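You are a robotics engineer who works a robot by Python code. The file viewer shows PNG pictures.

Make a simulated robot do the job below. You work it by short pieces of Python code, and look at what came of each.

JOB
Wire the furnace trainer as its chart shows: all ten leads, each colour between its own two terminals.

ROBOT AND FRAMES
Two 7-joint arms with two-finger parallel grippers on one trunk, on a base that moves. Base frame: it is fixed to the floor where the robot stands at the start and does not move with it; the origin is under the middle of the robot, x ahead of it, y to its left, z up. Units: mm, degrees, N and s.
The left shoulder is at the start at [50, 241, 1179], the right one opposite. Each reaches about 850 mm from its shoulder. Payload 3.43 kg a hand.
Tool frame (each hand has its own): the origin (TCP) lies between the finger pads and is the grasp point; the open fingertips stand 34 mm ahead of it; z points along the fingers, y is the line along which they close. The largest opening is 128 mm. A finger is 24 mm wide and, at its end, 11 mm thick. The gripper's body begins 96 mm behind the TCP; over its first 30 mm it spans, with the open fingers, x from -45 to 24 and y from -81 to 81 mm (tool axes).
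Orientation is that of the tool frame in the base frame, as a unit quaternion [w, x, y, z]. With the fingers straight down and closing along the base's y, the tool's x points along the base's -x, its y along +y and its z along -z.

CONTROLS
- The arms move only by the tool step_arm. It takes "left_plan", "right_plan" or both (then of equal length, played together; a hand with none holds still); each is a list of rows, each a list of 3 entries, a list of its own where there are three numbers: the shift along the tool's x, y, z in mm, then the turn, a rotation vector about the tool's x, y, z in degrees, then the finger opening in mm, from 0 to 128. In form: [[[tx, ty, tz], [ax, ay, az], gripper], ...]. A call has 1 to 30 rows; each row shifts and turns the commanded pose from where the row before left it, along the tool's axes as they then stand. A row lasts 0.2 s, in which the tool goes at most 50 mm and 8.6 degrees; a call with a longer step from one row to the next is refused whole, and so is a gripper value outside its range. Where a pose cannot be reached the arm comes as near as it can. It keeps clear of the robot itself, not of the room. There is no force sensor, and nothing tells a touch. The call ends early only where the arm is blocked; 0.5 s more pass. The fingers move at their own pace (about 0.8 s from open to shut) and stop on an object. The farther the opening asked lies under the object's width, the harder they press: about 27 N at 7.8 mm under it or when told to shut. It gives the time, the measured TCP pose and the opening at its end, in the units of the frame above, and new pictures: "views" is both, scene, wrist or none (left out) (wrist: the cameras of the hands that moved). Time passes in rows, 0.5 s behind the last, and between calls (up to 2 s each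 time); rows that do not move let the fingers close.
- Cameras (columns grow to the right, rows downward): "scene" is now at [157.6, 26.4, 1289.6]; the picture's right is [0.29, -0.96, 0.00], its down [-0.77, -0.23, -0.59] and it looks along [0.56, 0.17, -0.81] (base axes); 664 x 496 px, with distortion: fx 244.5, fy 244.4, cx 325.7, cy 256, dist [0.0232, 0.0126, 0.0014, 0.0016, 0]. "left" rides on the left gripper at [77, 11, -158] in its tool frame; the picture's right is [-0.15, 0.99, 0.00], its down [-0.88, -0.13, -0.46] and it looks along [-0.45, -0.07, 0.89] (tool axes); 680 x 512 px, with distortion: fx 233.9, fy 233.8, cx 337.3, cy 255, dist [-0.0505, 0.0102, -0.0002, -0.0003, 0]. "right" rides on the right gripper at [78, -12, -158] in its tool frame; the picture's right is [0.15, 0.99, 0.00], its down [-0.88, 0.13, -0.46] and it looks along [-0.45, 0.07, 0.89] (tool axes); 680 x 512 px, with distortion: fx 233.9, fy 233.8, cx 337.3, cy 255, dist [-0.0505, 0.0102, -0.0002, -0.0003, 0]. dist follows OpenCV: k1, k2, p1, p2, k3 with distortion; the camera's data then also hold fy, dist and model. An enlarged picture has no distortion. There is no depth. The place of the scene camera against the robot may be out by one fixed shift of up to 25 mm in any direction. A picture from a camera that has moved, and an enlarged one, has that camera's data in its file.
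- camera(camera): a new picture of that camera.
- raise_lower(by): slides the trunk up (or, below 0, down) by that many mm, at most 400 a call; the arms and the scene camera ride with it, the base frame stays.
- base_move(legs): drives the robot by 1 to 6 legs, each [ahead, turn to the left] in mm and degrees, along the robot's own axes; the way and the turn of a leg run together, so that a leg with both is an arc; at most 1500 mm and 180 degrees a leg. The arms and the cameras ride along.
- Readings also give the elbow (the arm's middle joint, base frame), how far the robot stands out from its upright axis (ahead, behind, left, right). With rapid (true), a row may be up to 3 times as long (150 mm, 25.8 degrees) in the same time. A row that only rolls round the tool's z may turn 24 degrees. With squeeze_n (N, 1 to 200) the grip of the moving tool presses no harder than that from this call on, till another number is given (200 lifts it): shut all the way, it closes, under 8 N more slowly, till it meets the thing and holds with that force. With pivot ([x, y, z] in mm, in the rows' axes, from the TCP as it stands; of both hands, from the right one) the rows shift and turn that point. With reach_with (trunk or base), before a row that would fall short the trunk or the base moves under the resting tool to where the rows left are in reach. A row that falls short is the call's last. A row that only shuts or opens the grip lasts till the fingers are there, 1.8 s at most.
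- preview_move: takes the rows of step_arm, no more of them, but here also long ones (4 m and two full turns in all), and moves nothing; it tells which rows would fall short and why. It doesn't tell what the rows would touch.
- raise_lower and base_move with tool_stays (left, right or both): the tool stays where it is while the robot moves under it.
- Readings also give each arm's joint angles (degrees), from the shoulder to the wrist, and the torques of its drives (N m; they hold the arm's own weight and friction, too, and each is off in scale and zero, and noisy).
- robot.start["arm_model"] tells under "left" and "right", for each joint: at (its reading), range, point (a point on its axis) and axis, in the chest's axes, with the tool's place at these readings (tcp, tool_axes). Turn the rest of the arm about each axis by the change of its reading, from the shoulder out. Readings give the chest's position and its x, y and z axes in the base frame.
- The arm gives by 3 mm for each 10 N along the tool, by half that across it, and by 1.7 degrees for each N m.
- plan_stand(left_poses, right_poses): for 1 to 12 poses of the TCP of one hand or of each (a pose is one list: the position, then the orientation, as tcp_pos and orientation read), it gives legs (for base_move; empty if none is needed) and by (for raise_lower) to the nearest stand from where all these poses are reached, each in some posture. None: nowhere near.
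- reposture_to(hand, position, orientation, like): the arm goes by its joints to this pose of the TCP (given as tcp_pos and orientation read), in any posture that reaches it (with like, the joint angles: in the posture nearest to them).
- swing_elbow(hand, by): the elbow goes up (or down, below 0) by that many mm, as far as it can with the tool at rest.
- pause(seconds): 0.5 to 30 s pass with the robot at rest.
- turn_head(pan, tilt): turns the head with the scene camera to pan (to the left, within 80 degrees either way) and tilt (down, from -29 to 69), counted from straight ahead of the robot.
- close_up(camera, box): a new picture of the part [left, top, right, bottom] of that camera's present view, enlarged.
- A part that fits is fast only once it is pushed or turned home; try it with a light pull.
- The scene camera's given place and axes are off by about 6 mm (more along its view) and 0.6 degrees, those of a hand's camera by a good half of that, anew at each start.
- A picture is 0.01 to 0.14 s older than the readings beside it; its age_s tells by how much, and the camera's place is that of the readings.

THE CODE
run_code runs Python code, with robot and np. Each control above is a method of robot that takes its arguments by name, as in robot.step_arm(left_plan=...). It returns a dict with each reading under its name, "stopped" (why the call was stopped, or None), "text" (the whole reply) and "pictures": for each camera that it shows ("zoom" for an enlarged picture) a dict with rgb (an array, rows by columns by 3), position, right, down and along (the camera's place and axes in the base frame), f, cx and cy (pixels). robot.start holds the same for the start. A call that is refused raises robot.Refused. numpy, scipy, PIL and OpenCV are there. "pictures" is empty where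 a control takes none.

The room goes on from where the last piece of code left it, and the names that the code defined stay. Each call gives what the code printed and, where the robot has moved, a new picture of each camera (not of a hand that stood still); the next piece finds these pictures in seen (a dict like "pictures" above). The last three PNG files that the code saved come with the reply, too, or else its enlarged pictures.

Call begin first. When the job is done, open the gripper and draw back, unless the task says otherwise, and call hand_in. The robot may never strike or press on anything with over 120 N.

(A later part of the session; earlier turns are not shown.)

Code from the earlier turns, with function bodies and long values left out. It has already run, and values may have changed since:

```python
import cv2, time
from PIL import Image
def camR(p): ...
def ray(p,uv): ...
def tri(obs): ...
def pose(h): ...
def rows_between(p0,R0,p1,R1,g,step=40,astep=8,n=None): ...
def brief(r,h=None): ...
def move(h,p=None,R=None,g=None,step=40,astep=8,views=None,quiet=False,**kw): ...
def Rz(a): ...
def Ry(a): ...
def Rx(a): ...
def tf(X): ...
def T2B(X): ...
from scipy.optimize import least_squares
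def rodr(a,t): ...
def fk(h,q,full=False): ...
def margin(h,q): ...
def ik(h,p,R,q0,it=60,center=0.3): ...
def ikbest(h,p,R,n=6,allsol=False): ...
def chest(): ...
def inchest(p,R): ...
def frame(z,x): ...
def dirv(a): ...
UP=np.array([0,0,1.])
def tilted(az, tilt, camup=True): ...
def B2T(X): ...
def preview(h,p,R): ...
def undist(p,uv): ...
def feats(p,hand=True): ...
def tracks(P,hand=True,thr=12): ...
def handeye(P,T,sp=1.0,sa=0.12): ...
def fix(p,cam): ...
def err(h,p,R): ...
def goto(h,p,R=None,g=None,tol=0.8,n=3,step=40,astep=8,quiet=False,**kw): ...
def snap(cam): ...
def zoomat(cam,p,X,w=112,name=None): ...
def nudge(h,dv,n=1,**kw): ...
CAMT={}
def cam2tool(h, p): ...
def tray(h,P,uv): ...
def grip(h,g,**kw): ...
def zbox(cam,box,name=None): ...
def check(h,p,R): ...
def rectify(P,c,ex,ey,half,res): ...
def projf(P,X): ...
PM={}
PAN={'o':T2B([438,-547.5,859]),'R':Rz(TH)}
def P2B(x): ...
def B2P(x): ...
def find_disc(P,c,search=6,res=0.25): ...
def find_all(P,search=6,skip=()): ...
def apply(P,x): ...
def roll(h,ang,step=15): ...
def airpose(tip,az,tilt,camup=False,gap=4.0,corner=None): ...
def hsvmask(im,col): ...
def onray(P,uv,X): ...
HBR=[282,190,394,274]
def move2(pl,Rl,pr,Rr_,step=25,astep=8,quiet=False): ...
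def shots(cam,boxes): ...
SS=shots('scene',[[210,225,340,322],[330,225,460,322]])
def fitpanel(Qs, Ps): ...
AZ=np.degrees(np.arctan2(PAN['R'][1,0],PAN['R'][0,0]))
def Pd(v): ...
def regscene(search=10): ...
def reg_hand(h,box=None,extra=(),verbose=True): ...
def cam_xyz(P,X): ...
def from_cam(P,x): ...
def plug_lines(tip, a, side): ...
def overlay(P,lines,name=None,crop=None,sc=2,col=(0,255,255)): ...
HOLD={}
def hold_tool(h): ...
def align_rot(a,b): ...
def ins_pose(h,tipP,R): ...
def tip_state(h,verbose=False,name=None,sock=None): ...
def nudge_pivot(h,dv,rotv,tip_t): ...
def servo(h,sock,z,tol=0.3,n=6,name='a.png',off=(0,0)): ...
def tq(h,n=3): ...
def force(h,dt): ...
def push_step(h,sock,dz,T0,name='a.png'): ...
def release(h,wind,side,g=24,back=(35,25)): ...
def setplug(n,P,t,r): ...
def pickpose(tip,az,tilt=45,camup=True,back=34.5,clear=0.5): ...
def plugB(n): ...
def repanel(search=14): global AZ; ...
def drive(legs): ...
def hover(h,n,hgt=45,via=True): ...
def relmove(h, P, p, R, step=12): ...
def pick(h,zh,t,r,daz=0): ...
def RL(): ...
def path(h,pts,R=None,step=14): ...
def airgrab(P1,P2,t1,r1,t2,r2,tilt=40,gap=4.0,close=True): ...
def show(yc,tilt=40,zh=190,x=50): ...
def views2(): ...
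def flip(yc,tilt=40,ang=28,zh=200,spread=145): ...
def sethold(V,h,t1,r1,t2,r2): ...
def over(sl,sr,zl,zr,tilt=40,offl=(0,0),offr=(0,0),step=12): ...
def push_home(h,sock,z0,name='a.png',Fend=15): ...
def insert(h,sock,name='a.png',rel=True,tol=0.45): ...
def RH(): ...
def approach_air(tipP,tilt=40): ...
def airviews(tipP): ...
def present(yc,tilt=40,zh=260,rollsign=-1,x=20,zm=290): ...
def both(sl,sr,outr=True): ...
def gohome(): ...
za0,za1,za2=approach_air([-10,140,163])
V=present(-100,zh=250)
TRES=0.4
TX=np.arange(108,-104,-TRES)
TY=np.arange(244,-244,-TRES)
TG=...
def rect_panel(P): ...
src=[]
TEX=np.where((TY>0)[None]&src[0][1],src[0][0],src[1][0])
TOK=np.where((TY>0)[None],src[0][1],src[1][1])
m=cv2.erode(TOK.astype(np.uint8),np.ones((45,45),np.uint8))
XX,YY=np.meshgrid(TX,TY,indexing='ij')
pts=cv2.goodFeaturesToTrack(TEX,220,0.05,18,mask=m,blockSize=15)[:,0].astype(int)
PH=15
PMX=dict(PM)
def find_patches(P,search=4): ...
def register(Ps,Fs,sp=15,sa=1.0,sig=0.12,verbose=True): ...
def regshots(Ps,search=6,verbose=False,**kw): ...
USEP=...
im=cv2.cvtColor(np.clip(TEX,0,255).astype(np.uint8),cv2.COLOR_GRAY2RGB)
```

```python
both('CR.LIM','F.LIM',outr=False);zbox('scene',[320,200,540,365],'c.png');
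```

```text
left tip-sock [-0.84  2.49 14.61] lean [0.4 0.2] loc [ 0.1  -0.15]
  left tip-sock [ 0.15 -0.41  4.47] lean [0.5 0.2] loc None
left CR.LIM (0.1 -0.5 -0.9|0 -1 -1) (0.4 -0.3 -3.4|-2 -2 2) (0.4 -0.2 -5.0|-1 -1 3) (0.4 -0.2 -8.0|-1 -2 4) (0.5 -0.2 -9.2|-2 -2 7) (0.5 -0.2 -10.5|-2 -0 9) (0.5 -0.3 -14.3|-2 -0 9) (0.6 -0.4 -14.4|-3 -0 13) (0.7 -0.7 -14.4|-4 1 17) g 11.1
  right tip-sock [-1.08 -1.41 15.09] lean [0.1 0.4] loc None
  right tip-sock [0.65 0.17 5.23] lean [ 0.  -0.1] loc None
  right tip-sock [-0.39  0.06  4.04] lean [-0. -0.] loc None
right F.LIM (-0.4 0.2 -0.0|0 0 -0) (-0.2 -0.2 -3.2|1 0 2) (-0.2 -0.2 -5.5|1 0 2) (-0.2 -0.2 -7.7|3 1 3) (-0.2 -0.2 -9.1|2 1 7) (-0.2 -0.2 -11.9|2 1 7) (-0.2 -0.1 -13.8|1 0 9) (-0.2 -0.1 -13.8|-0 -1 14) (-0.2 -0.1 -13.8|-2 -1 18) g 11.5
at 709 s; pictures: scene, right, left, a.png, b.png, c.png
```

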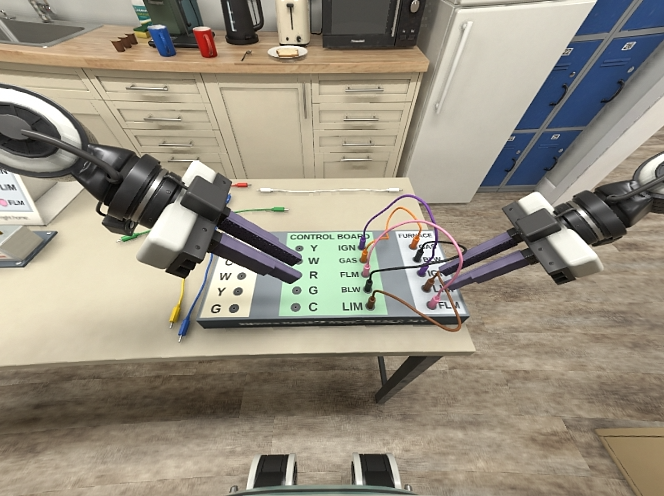

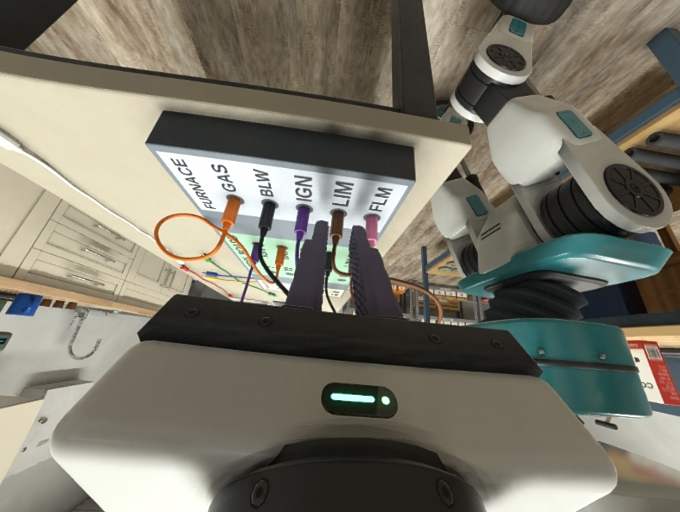

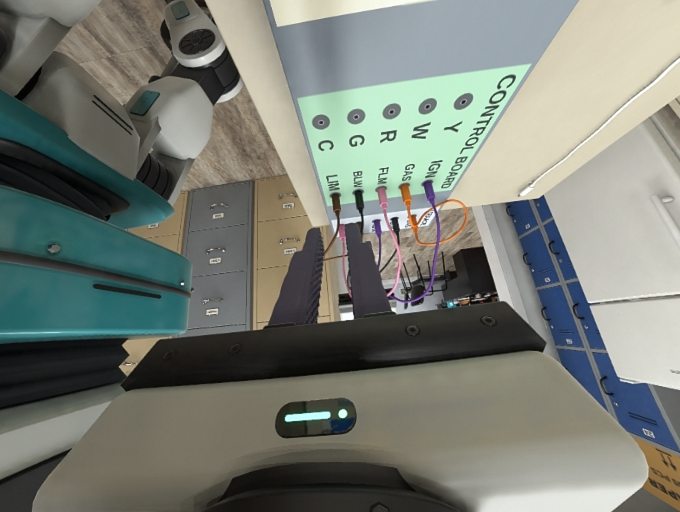

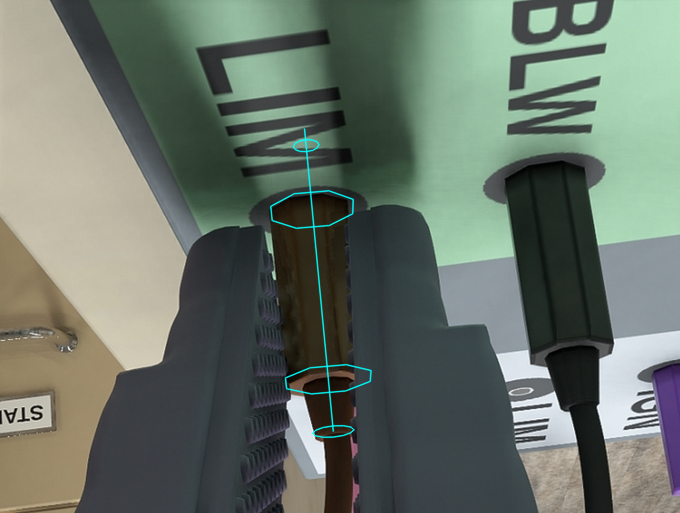

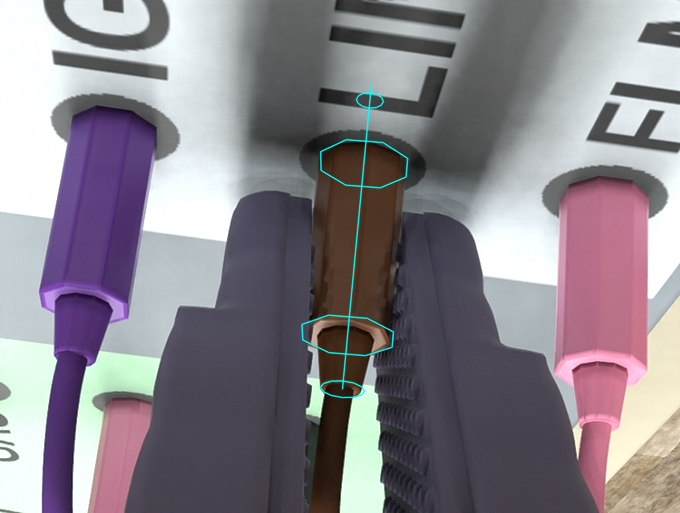

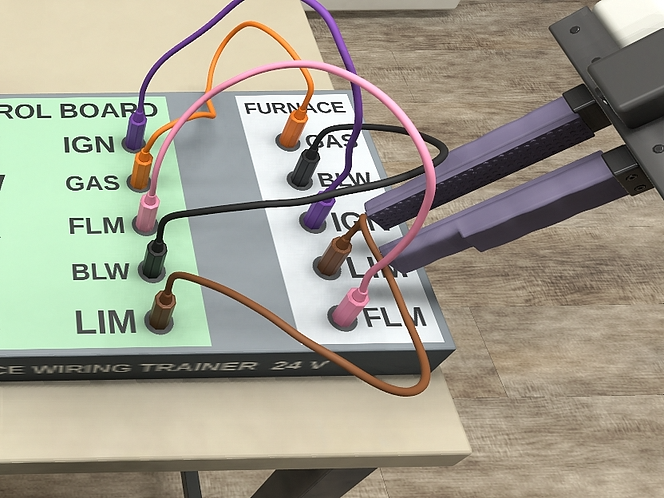

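```python
nudge('right',Pd([0,-60,10]),6);nudge('right',Pd([0,-50,100]),5)
move2(P2B([0,230,240]),tilted(AZ-90,45,False),P2B([-40,-340,260]),tilted(AZ+90,45,False),quiet=True)
r=roll('left',180)
zbox('scene',[320,170,540,345],'c.png')
drive([[80,0],[0,-27]])
t,az=plugB('whtR');p,R=pickpose(t,az)
path('left',[[250,40,230]],R,step=25)
check('left',p+[0,0,150],R);move('left',p+[0,0,150],R,g=30,step=20);check('left',p,R)
zh=hover('left','whtR',via=False)
```

```text
left [509.5, -177.3, 1099.2] [0.23, 0.741, -0.552, 0.307] g 20.8 j [104.8, 68.6, -93.2, 100.9, -44.8, 74.2, -58.4]
base None [216.0, -482.1, -12.0] [-362.14   22.98  320.67]
panel 16 [-0.88  0.96  0.  ] [-0.02 -0.11  0.05] dz 0.5
left [249.23  38.95 231.57] [103.2, 70.4, -93.2, 87.8, -52.5, 69.1, -50.6]
left every row is in reach
left [932.6, -475.5, 1005.8] [0.237, 0.726, -0.57, 0.304] g 29.9 j [89.7, 29.1, -92.6, 46.8, -51.3, 59.0, -57.9]
left every row is in reach
left err [-1.66 -1.36  2.22] [ 0.32  0.25 -0.1 ] g 29.9 j [78.2, 25.9, -90.1, 40.4, -50.7, 53.5, -67.8]
[]
at 727 s; pictures: scene, right, left, c.png, a.png
```

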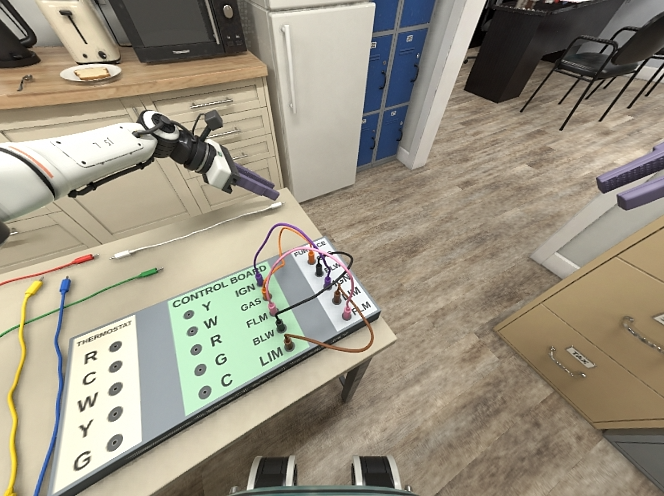

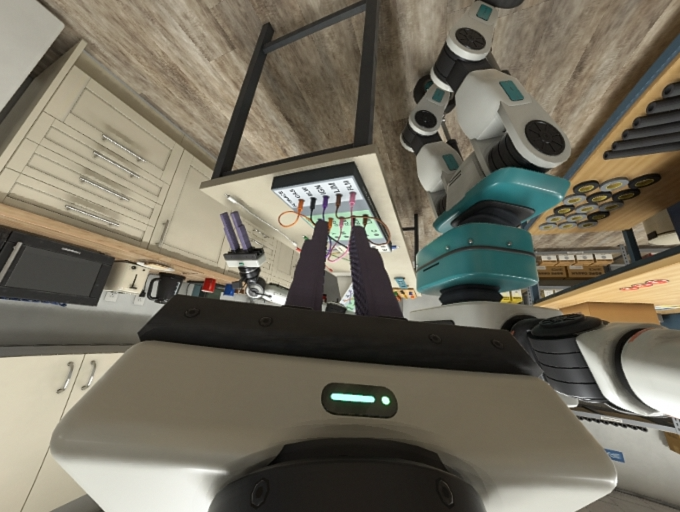

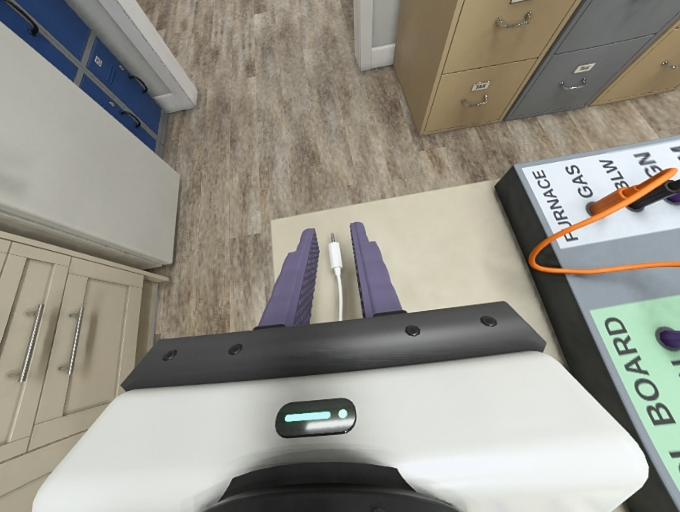

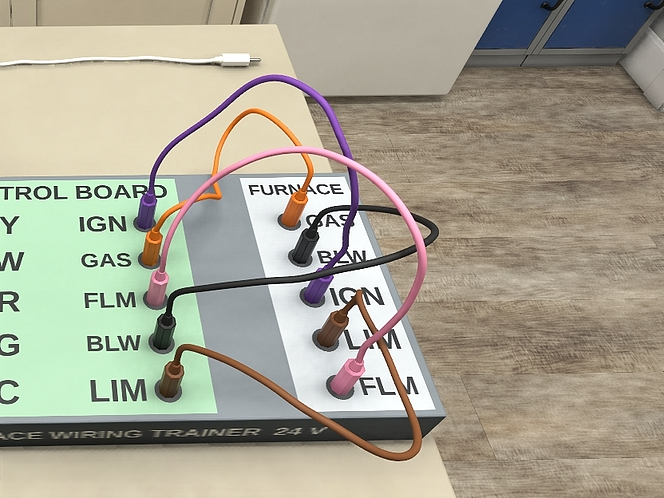

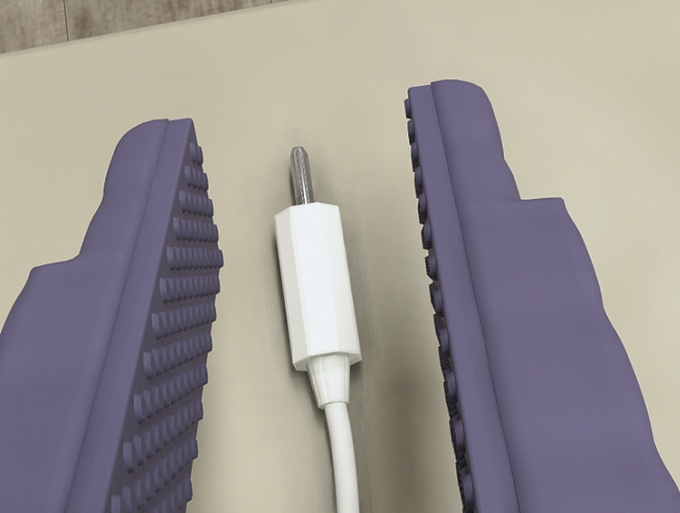

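```python
zg=pick('left',zh,(298,146),(335,403));Image.fromarray(zg['rgb']).save('c.png')
path('left',[[305,-70,170]],RL())
path('left',[[280,90,350],[210,110,490]],RH())
path('left',[[120,150,540]],RH())
gohome()
path('left',[[-10,90,565]],RH())
TQ=26
za0,za1,za2=approach_air([-10,140,163],TQ)
```

```text
len 49.5 tip [ 325.02 -222.5   -33.75] az -90.7
corr [ 0.86  1.81 -1.73]
touch 4 [-0.54  0.02  2.99] [-0.92 -0.39 -1.22]
grip 10.9
left [308.16 -71.15 169.87] [94.4, 49.6, -94.8, 69.0, -52.6, 58.8, -52.4]
left [210.22 107.96 490.37] [128.7, 66.1, -82.4, 70.0, -46.2, 95.8, -35.8]
left [118.96 151.38 540.57] [137.7, 71.1, -75.5, 78.6, -43.9, 103.7, -21.2]
base None [146.7, -499.7, 15.8] [-442.14   23.08  321.97]
panel 18 [ 0.93 -0.56  0.  ] [-0.01 -0.03 -0.05] dz 0.0
left [-10.14  89.2  564.77] [127.3, 33.2, -74.8, 64.0, -35.3, 89.9, -31.0]
right [545.5, -336.7, 1085.3] [-0.133, 0.78, -0.584, -0.183] g 43.4 j [114.0, 20.8, -99.1, 94.7, -58.1, 63.7, 158.4]
reg 18 [ 1.51  3.91 -0.61  0.41 -0.17  0.04] 10 [ 0.8  -0.11 -1.55 -0.06  0.02  0.07]
at 769 s; pictures: scene, right, left, c.png, a.png, b.png
```

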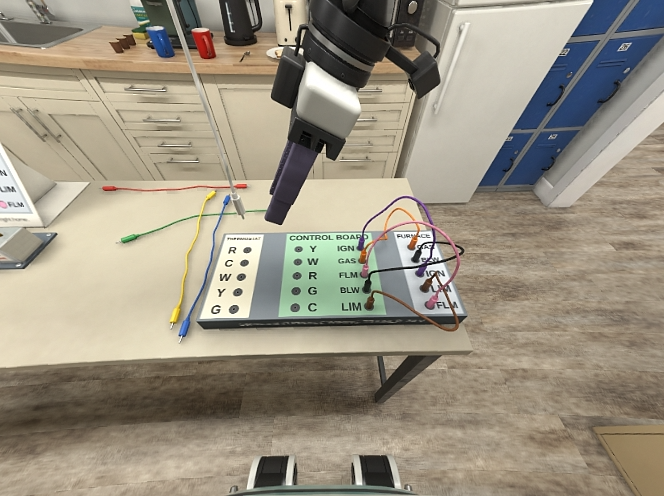

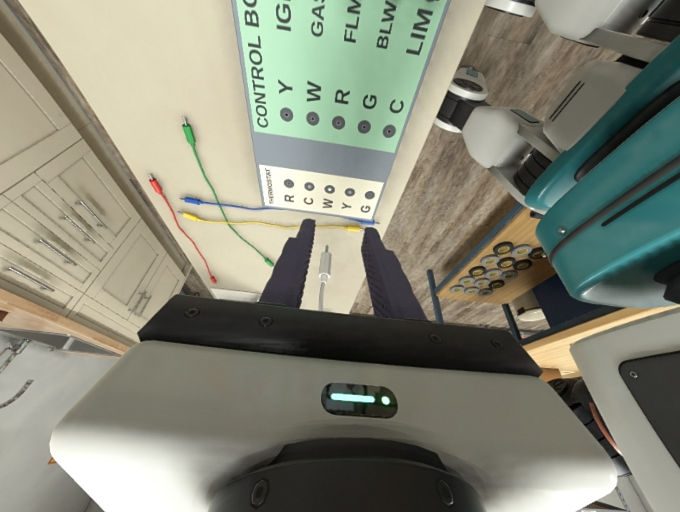

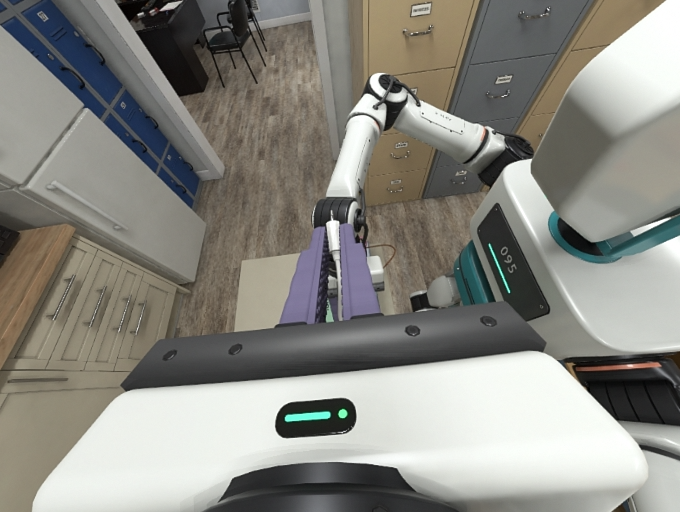

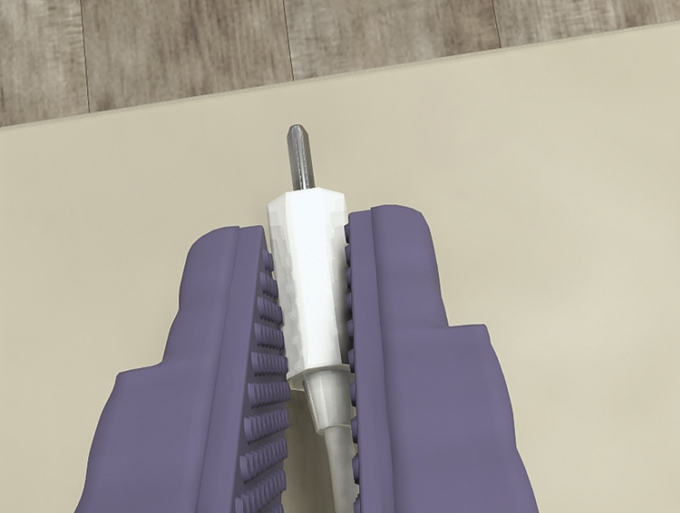

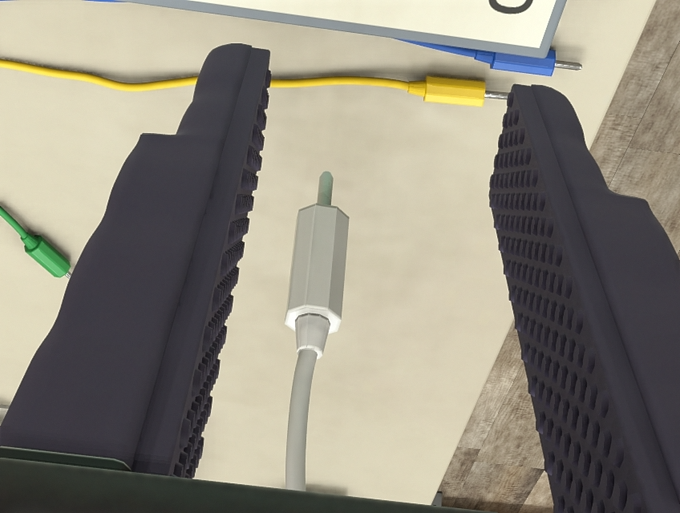

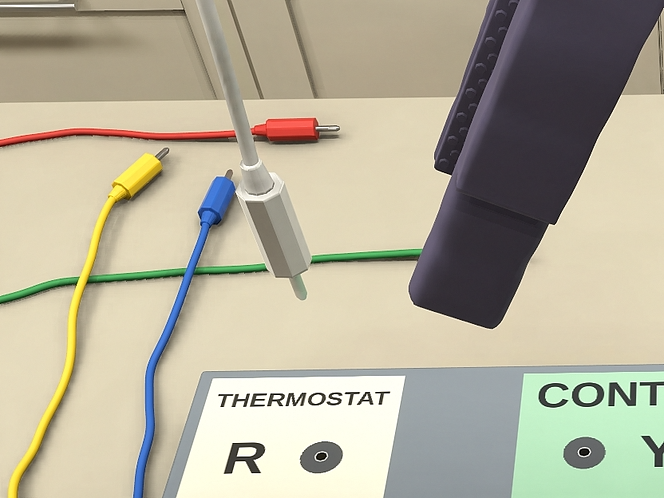

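```python
QAZ=98
def RQ(tilt): return tilted(AZ+QAZ,tilt,False)
def airgrab(P1,P2,t1,r1,t2,r2,tilt=26,gap=5.0,close=True):
    t,e=tri([(P1,t1),(P2,t2)]);r_,e2=tri([(P1,r1),(P2,r2)]);t=onray(P1,t1,t);r_=onray(P1,r1,r_);a=(t-r_)/np.linalg.norm(t-r_)
    print('tip',B2P(t),e,e2,'len',np.linalg.norm(t-r_).round(1),'lean',np.degrees(a@PAN['R'])[:2].round(1))
    assert max(e+e2)<4
    R=align_rot(-UP,a)@RQ(tilt);at=R.T@a;tt=np.array([10,0.8,34.])+(14+gap)*at-2.5*np.array([at[2],0,-at[0]]);p=t-R@tt
    r=relmove('right',P1,p,R);robot.pause(seconds=1);print(r['right_joint angles'],[l for l in r['text'].split('\n') if 'reach' in l])
    z=zbox('right',HBR);Rct,cct=CAMT['right'];pr_=from_cam(z,Rct.T@(tt-cct))
    overlay(z,plug_lines(pr_,camR(z)@Rct.T@at,camR(z)[:,0]),'a.png',sc=1)
    if close:
        r=grip('right',0);robot.pause(seconds=0.5);print('grip',r['right_grip_width']);zbox('right',HBR,'b.png')
airgrab(za1,za2,(327,171),(310,352),(303,300),(251,166),close=False)
s=snap('scene');zoomat('scene',s,P2B([-10,125,190]),130,'b.png');
```

```text
tip [ -4.56 135.99 165.58] [0.8, 0.8] [1.2, 1.2] len 49.9 lean [ 0.4 -1. ]
[111.2, 7.3, -97.3, 80.5, -57.0, 67.5, 150.3] []
at 771 s; pictures: scene, right, a.png, b.png
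```

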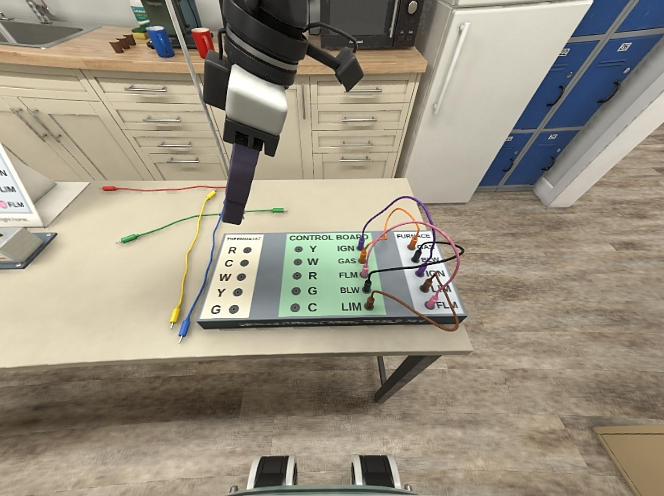

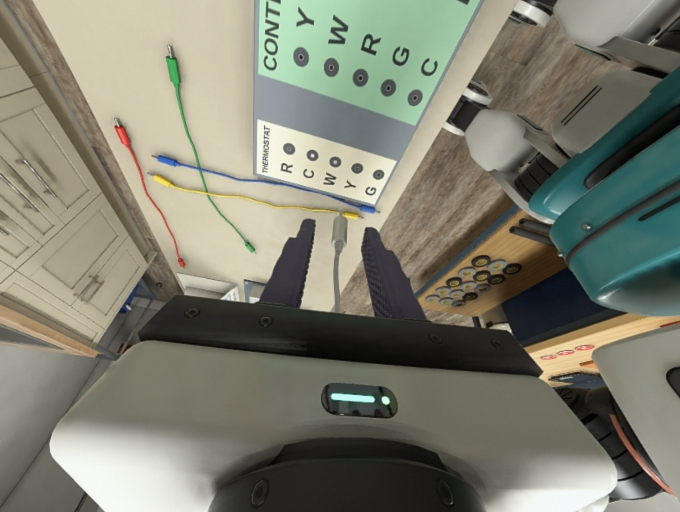

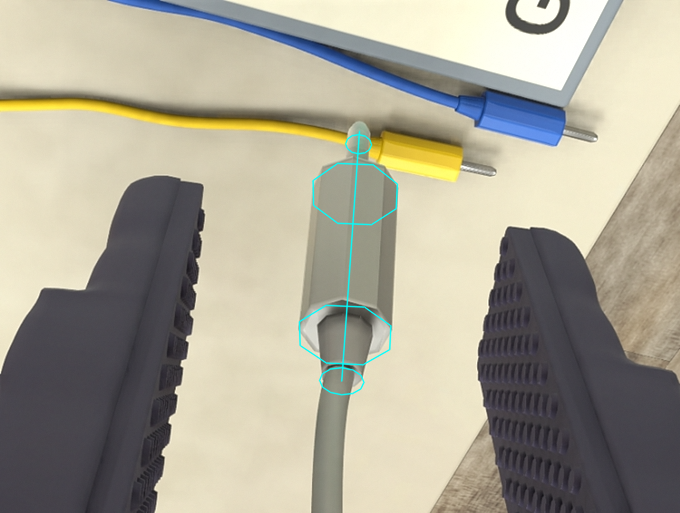

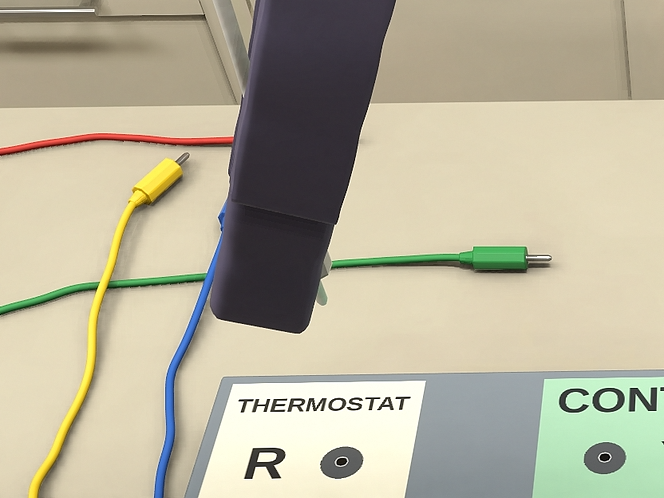

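```python
r=grip('right',0);robot.pause(seconds=0.5);print('grip',r['right_grip_width']);zbox('right',HBR,'c.png')
V=present(-80,tilt=TQ,zh=260)
```

```text
grip 11.3
left [523.0, -256.8, 1153.8] [0.305, 0.554, 0.739, -0.232] g 10.8 j [130.5, 56.2, -115.9, 103.2, -32.2, 64.2, 126.4]
scene [18, 0, 0, 84, 73] [-1.16  0.55 -0.08  0.09  0.05 -0.03]
left [8, 0, 17] [-1.67 -0.03 -0.08 -0.11  0.03  0.06]
right [12, 24, 34] [ 0.9   0.62 -1.17 -0.05 -0.13  0.  ]
at 786 s; pictures: scene, right, left, c.png, a.png, b.png
```

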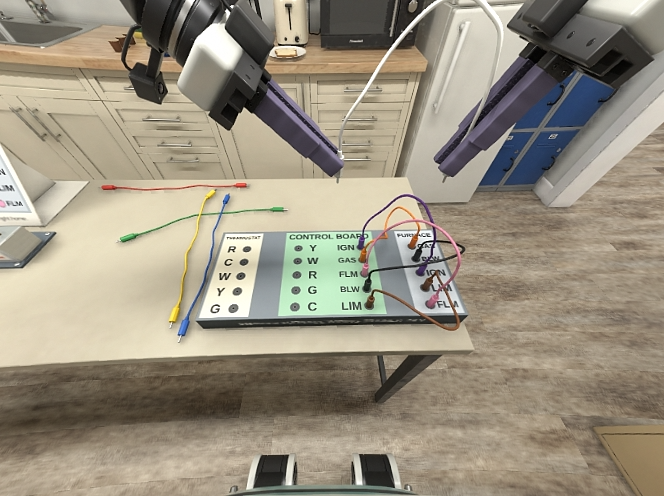

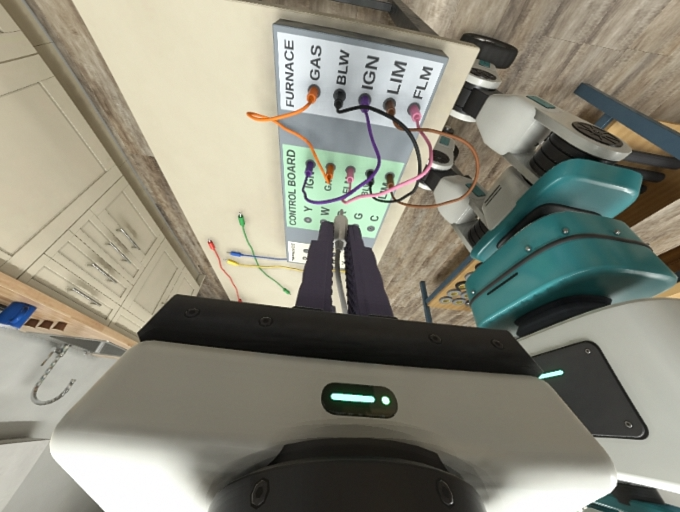

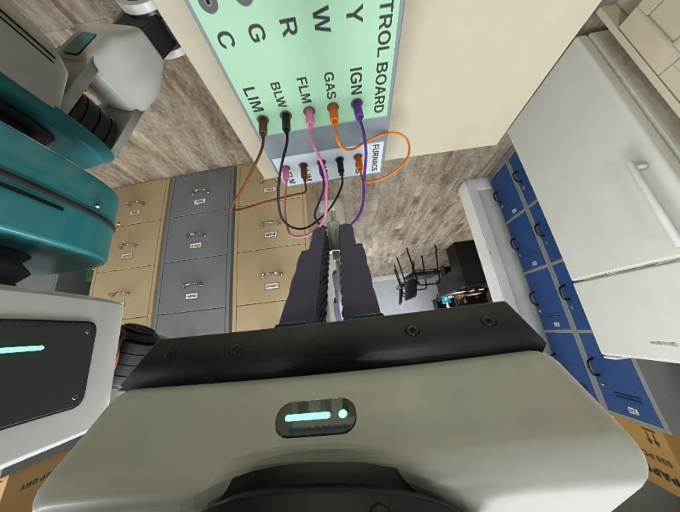

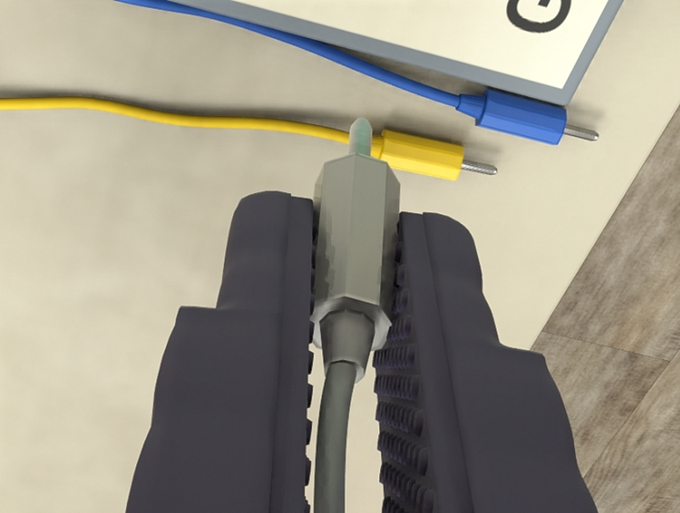

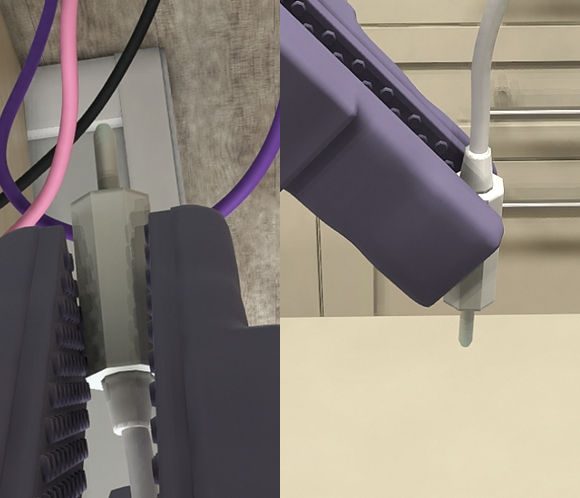

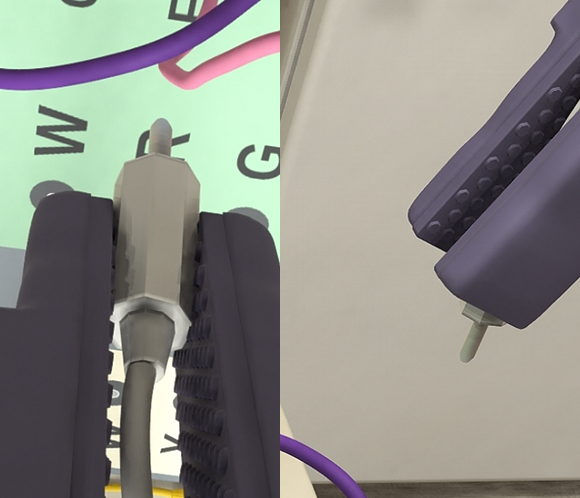

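```python
def sethold1(V,h,t1,r1,t2,name='c.png'):
    Q,Sz=V[h];t1=(t1[0]+200,t1[1]);r1=(r1[0]+200,r1[1]);t2=(t2[0]-100,t2[1])
    t,e=tri([(Q,t1),(Sz,t2)]);t=onray(Q,t1,t);o,v=ray(Q,r1);b=(t-o)@v;d2=(t-o)@(t-o)-b*b;r_=o+v*(b-np.sqrt(49.4**2-d2));a=(t-r_)/49.4
    p0,R0=cam2tool(h,Q);print(h,e,'lean',np.degrees(a@PAN['R'])[:2].round(1),'tool',R0.T@(t-p0),R0.T@a)
    HOLD[h]=(cam_xyz(Q,t),a@camR(Q));assert max(e)<1.5
    L=plug_lines(t,a,R0[:,1]);Image.fromarray(np.hstack([overlay(Q,L,crop=(t-a*25,260,460),sc=1.5),overlay(Sz,L,crop=(t-a*15,300,460),sc=2)])).save(name)
sethold(V,'left',(104,123),(132,429),(466,347),(479,153));sethold1(V,'right',(161,120),(145,372),(464,361))
def over(sl,sr,zl,zr,tilt=26,offl=(0,0),offr=(0,0),step=12,qaz=None):
    pl,Rl=ins_pose('left',PM[sl]+[offl[0],offl[1],zl],tilted(AZ-90,45,False));pr,Rq=ins_pose('right',PM[sr]+[offr[0],offr[1],zr],tilted(AZ+(qaz or QAZ),tilt,False))
    r=move2(pl,Rl,pr,Rq,step=step,quiet=True);print(r['left_joint angles'],r['right_joint angles'])
over('T.W','CL.W',200,200,offl=(0,25),step=20);over('T.W','CL.W',40,70,offl=(0,20))
zbox('scene',[220,130,480,325],'b.png');
```

```text
left [0.0, 0.0] [0.1, 0.1] len 50.1 lean [1.5 0.9] tool [16.08  0.27 58.3 ] [0.72 0.02 0.7 ]
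right [0.1, 0.1] lean [ 0.4 -0.6] tool [17.84  0.83 52.01] [ 0.45 -0.01  0.89]
[125.9, 66.9, -117.8, 98.4, -34.9, 73.2, 115.1] [111.6, 16.1, -95.9, 76.8, -52.6, 74.2, 140.2]
[105.7, 66.1, -122.3, 99.9, -38.6, 54.8, 99.7] [100.3, 17.2, -102.8, 82.3, -61.0, 61.3, 138.3]
at 792 s; pictures: scene, right, left, c.png, b.png
```

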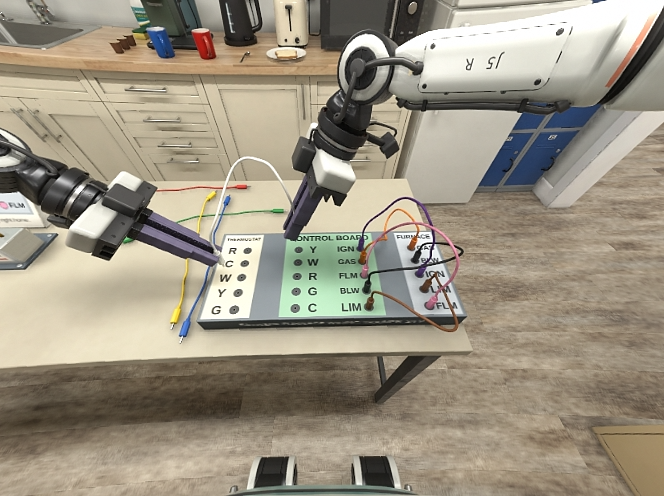

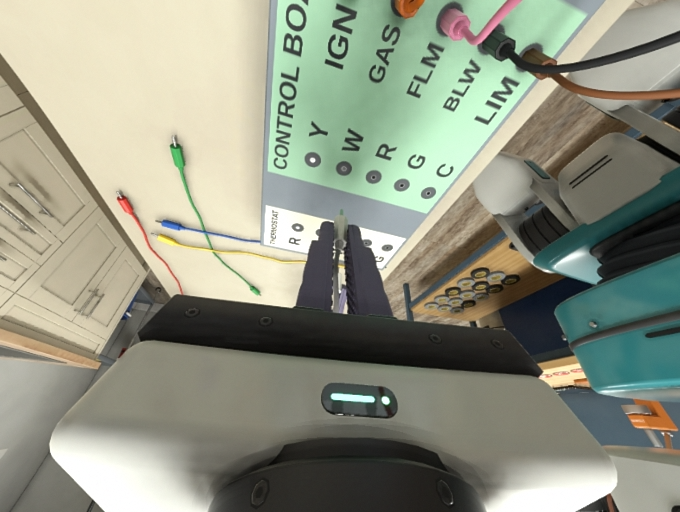

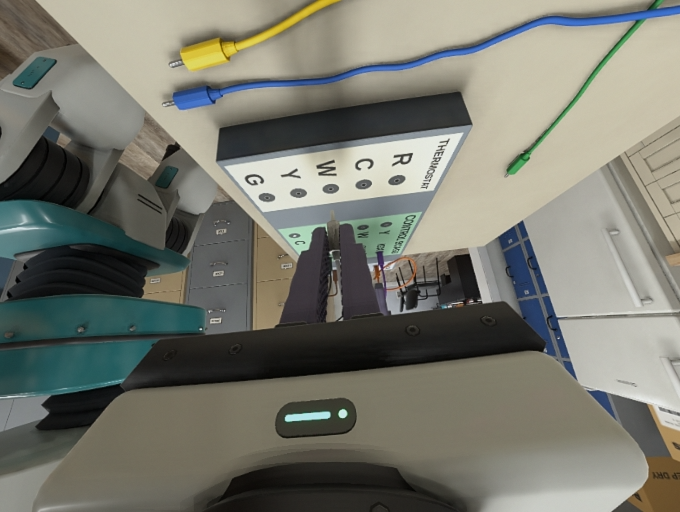

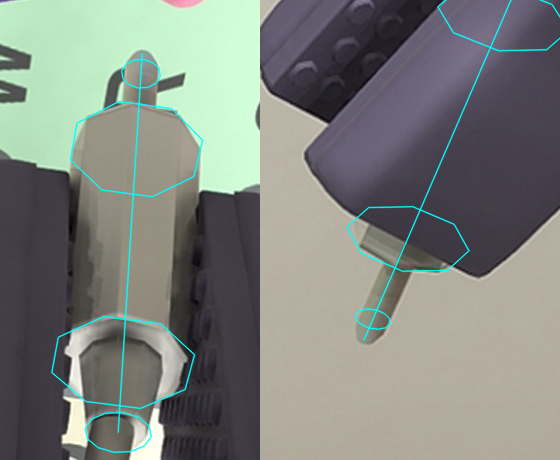

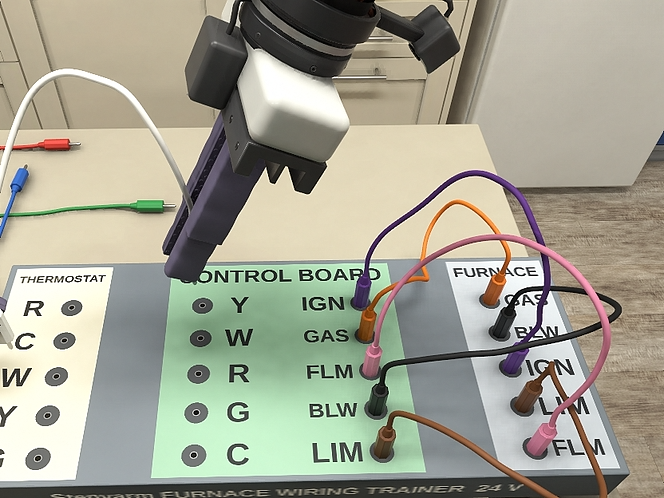

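```python
def both2(sl,sr):
    insert('left',sl,'a.png',tol=0.6);nudge('left',Pd([0,60,25]),5);nudge('left',Pd([0,30,60]),4)
    p,R=ins_pose('right',PM[sr]+[0,0,30],pose('right')[1]);move('right',p,R,step=10,quiet=True)
    w=insert('right',sr,'b.png',tol=0.6,rel=False);zbox('scene',[220,130,480,325],'c.png')
    release('right',w,-1,g=21,back=(18,40));nudge('right',Pd([0,-35,90]),8);nudge('right',Pd([0,-10,100]),5)
both2('T.W','CL.W')
```

```text
left tip-sock [ 1.03  2.   15.21] lean [0.1 0. ] loc [ 0.09 -0.14]
  left tip-sock [-0.7   0.34  4.08] lean [0.1 0. ] loc [ 0.1  -0.19]
  left tip-sock [ 0.42 -0.76  5.07] lean [0.1 0. ] loc [ 0.07 -0.19]
  left tip-sock [-0.64  0.49  3.97] lean [ 0.1 -0. ] loc [ 0.09 -0.21]
  left tip-sock [0.46 0.4  3.89] lean [0.1 0. ] loc [ 0.07 -0.2 ]
  left tip-sock [-0.62 -0.53  4.9 ] lean [ 0.1 -0. ] loc [ 0.1  -0.18]
  left tip-sock [ 0.4  -0.1   4.74] lean [0.1 0. ] loc [ 0.08 -0.21]
left T.W (0.6 0.4 -0.7|-0 -1 -0) (0.5 -0.6 -2.9|0 -4 1) (0.5 -0.6 -4.9|-0 -3 4) (0.4 -0.5 -8.1|0 -4 4) (0.4 -0.6 -9.4|-1 -4 8) (0.4 -0.7 -12.3|-2 -2 8) (0.5 -0.6 -14.3|-3 -4 10) (0.5 -0.7 -14.3|-2 -2 13) (0.5 -0.8 -14.3|-3 -3 18) g 10.8
  right tip-sock [-0.03 -1.78 16.15] lean [-0.   0.4] loc [-0.07  0.05]
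  right tip-sock [-1.12  0.89  5.07] lean [-0.   0.4] loc [0.03 0.06]
  right tip-sock [-0.03 -0.23  4.09] lean [-0.   0.3] loc [-0.03  0.07]
right CL.W (1.1 -0.3 -0.5|0 0 -0) (0.2 -0.3 -3.3|-3 -0 2) (0.2 -0.3 -4.6|-3 -0 4) (0.2 -0.2 -7.6|-2 2 4) (0.2 -0.2 -8.7|-3 1 7) (0.2 -0.1 -9.8|-3 0 10) (0.1 -0.0 -13.7|-3 0 9) (0.1 -0.0 -13.7|-4 -1 13) (0.1 0.0 -13.7|-5 -2 18) g 11.0
at 849 s; pictures: scene, right, left, a.png, b.png, c.png
```

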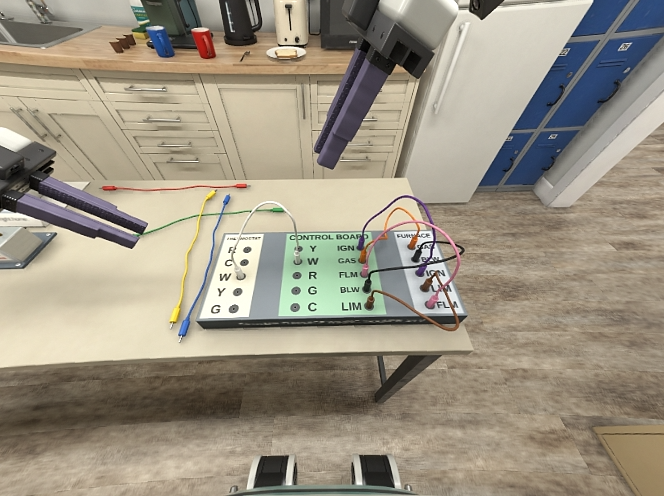

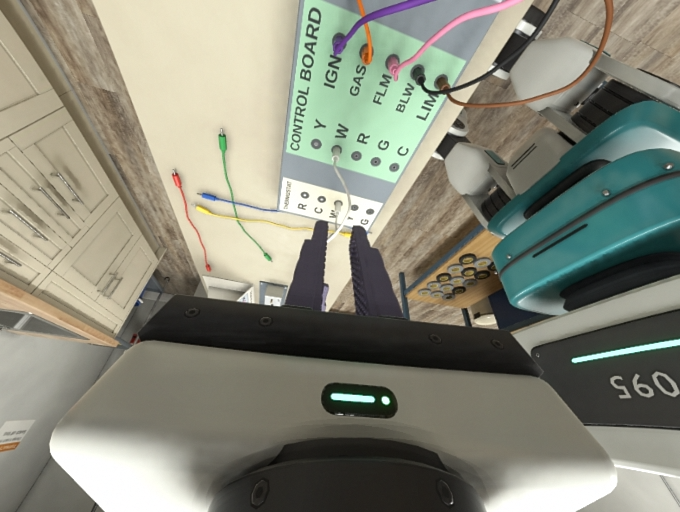

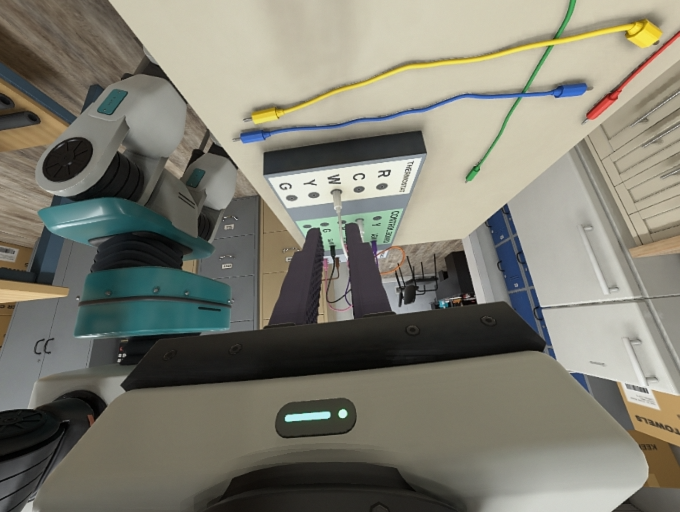

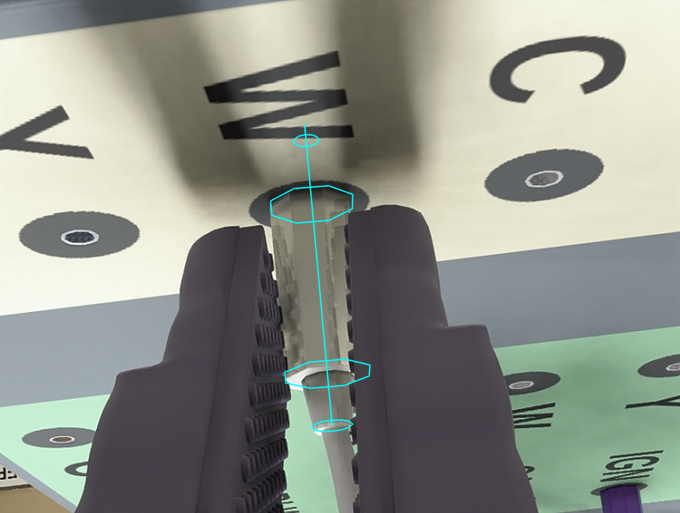

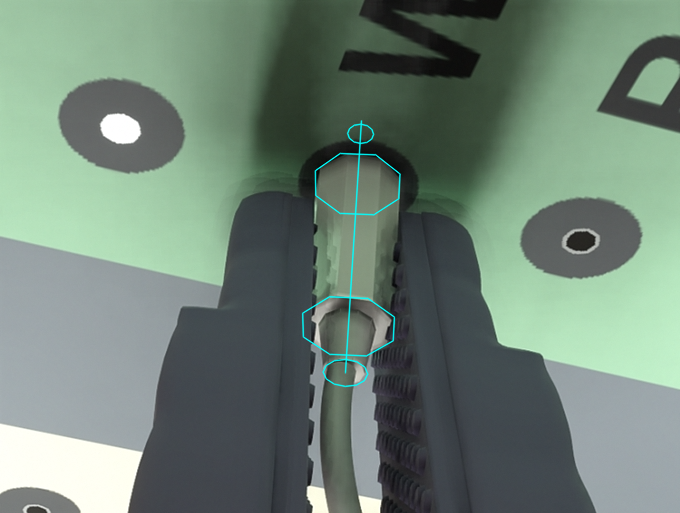

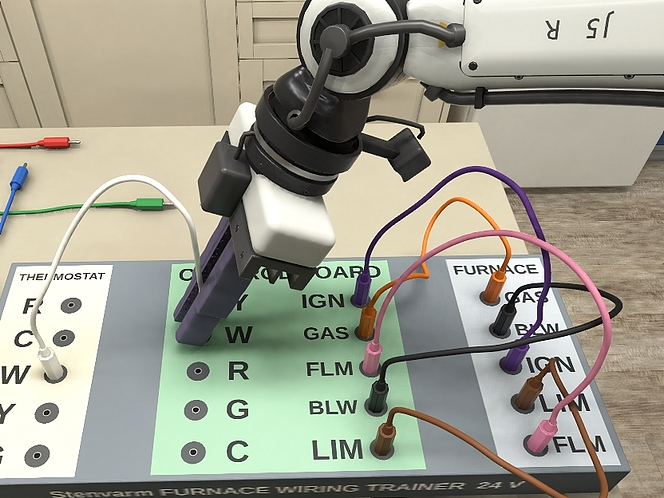

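```python
def park():
    move2(P2B([0,330,250]),tilted(AZ-90,45,False),P2B([-20,-150,330]),RQ(30),quiet=True)
    roll('left',180)
park()
print(ikbest('left',*inchest(P2B([-10,0,612]),RH())))
s=regscene(4);zA=zbox('scene',[100,165,300,315],'b.png')
t,az=plugB('bluF');p,R=pickpose(t,az)
pv=P2B([150,350,230]);check('left',pv,R);move('left',pv,R,g=30,step=25)
check('left',p,R);move('left',p+[0,0,110],R,step=20)
zh=hover('left','bluF',via=False)
```

```text
left [481.9, -83.0, 1107.4] [0.227, 0.742, -0.554, 0.302] g 21.0 j [106.8, 74.5, -93.7, 89.2, -43.3, 88.2, -69.6]
(24.872967465201256, array([131.47,  15.97, -73.08,  47.56, -38.23,  90.13, -28.81]))
scene reg 17 [ 0.14  0.27  0.02 -0.01 -0.01  0.01]
left every row is in reach
left [621.0, -19.1, 1091.9] [-0.057, 0.913, 0.141, 0.379] g 29.7 j [114.5, 65.4, -105.5, 108.1, -112.0, 62.1, 51.4]
left every row is in reach
left [748.9, -50.1, 965.3] [-0.058, 0.913, 0.141, 0.379] g 29.7 j [96.2, 41.4, -108.5, 81.1, -122.1, 46.3, 60.2]
left err [ 0.02 -1.07 -0.08] [0.18 0.07 0.33] g 29.7 j [90.0, 39.1, -111.0, 76.8, -128.1, 39.9, 64.9]
at 860 s; pictures: scene, right, left, b.png, a.png
```

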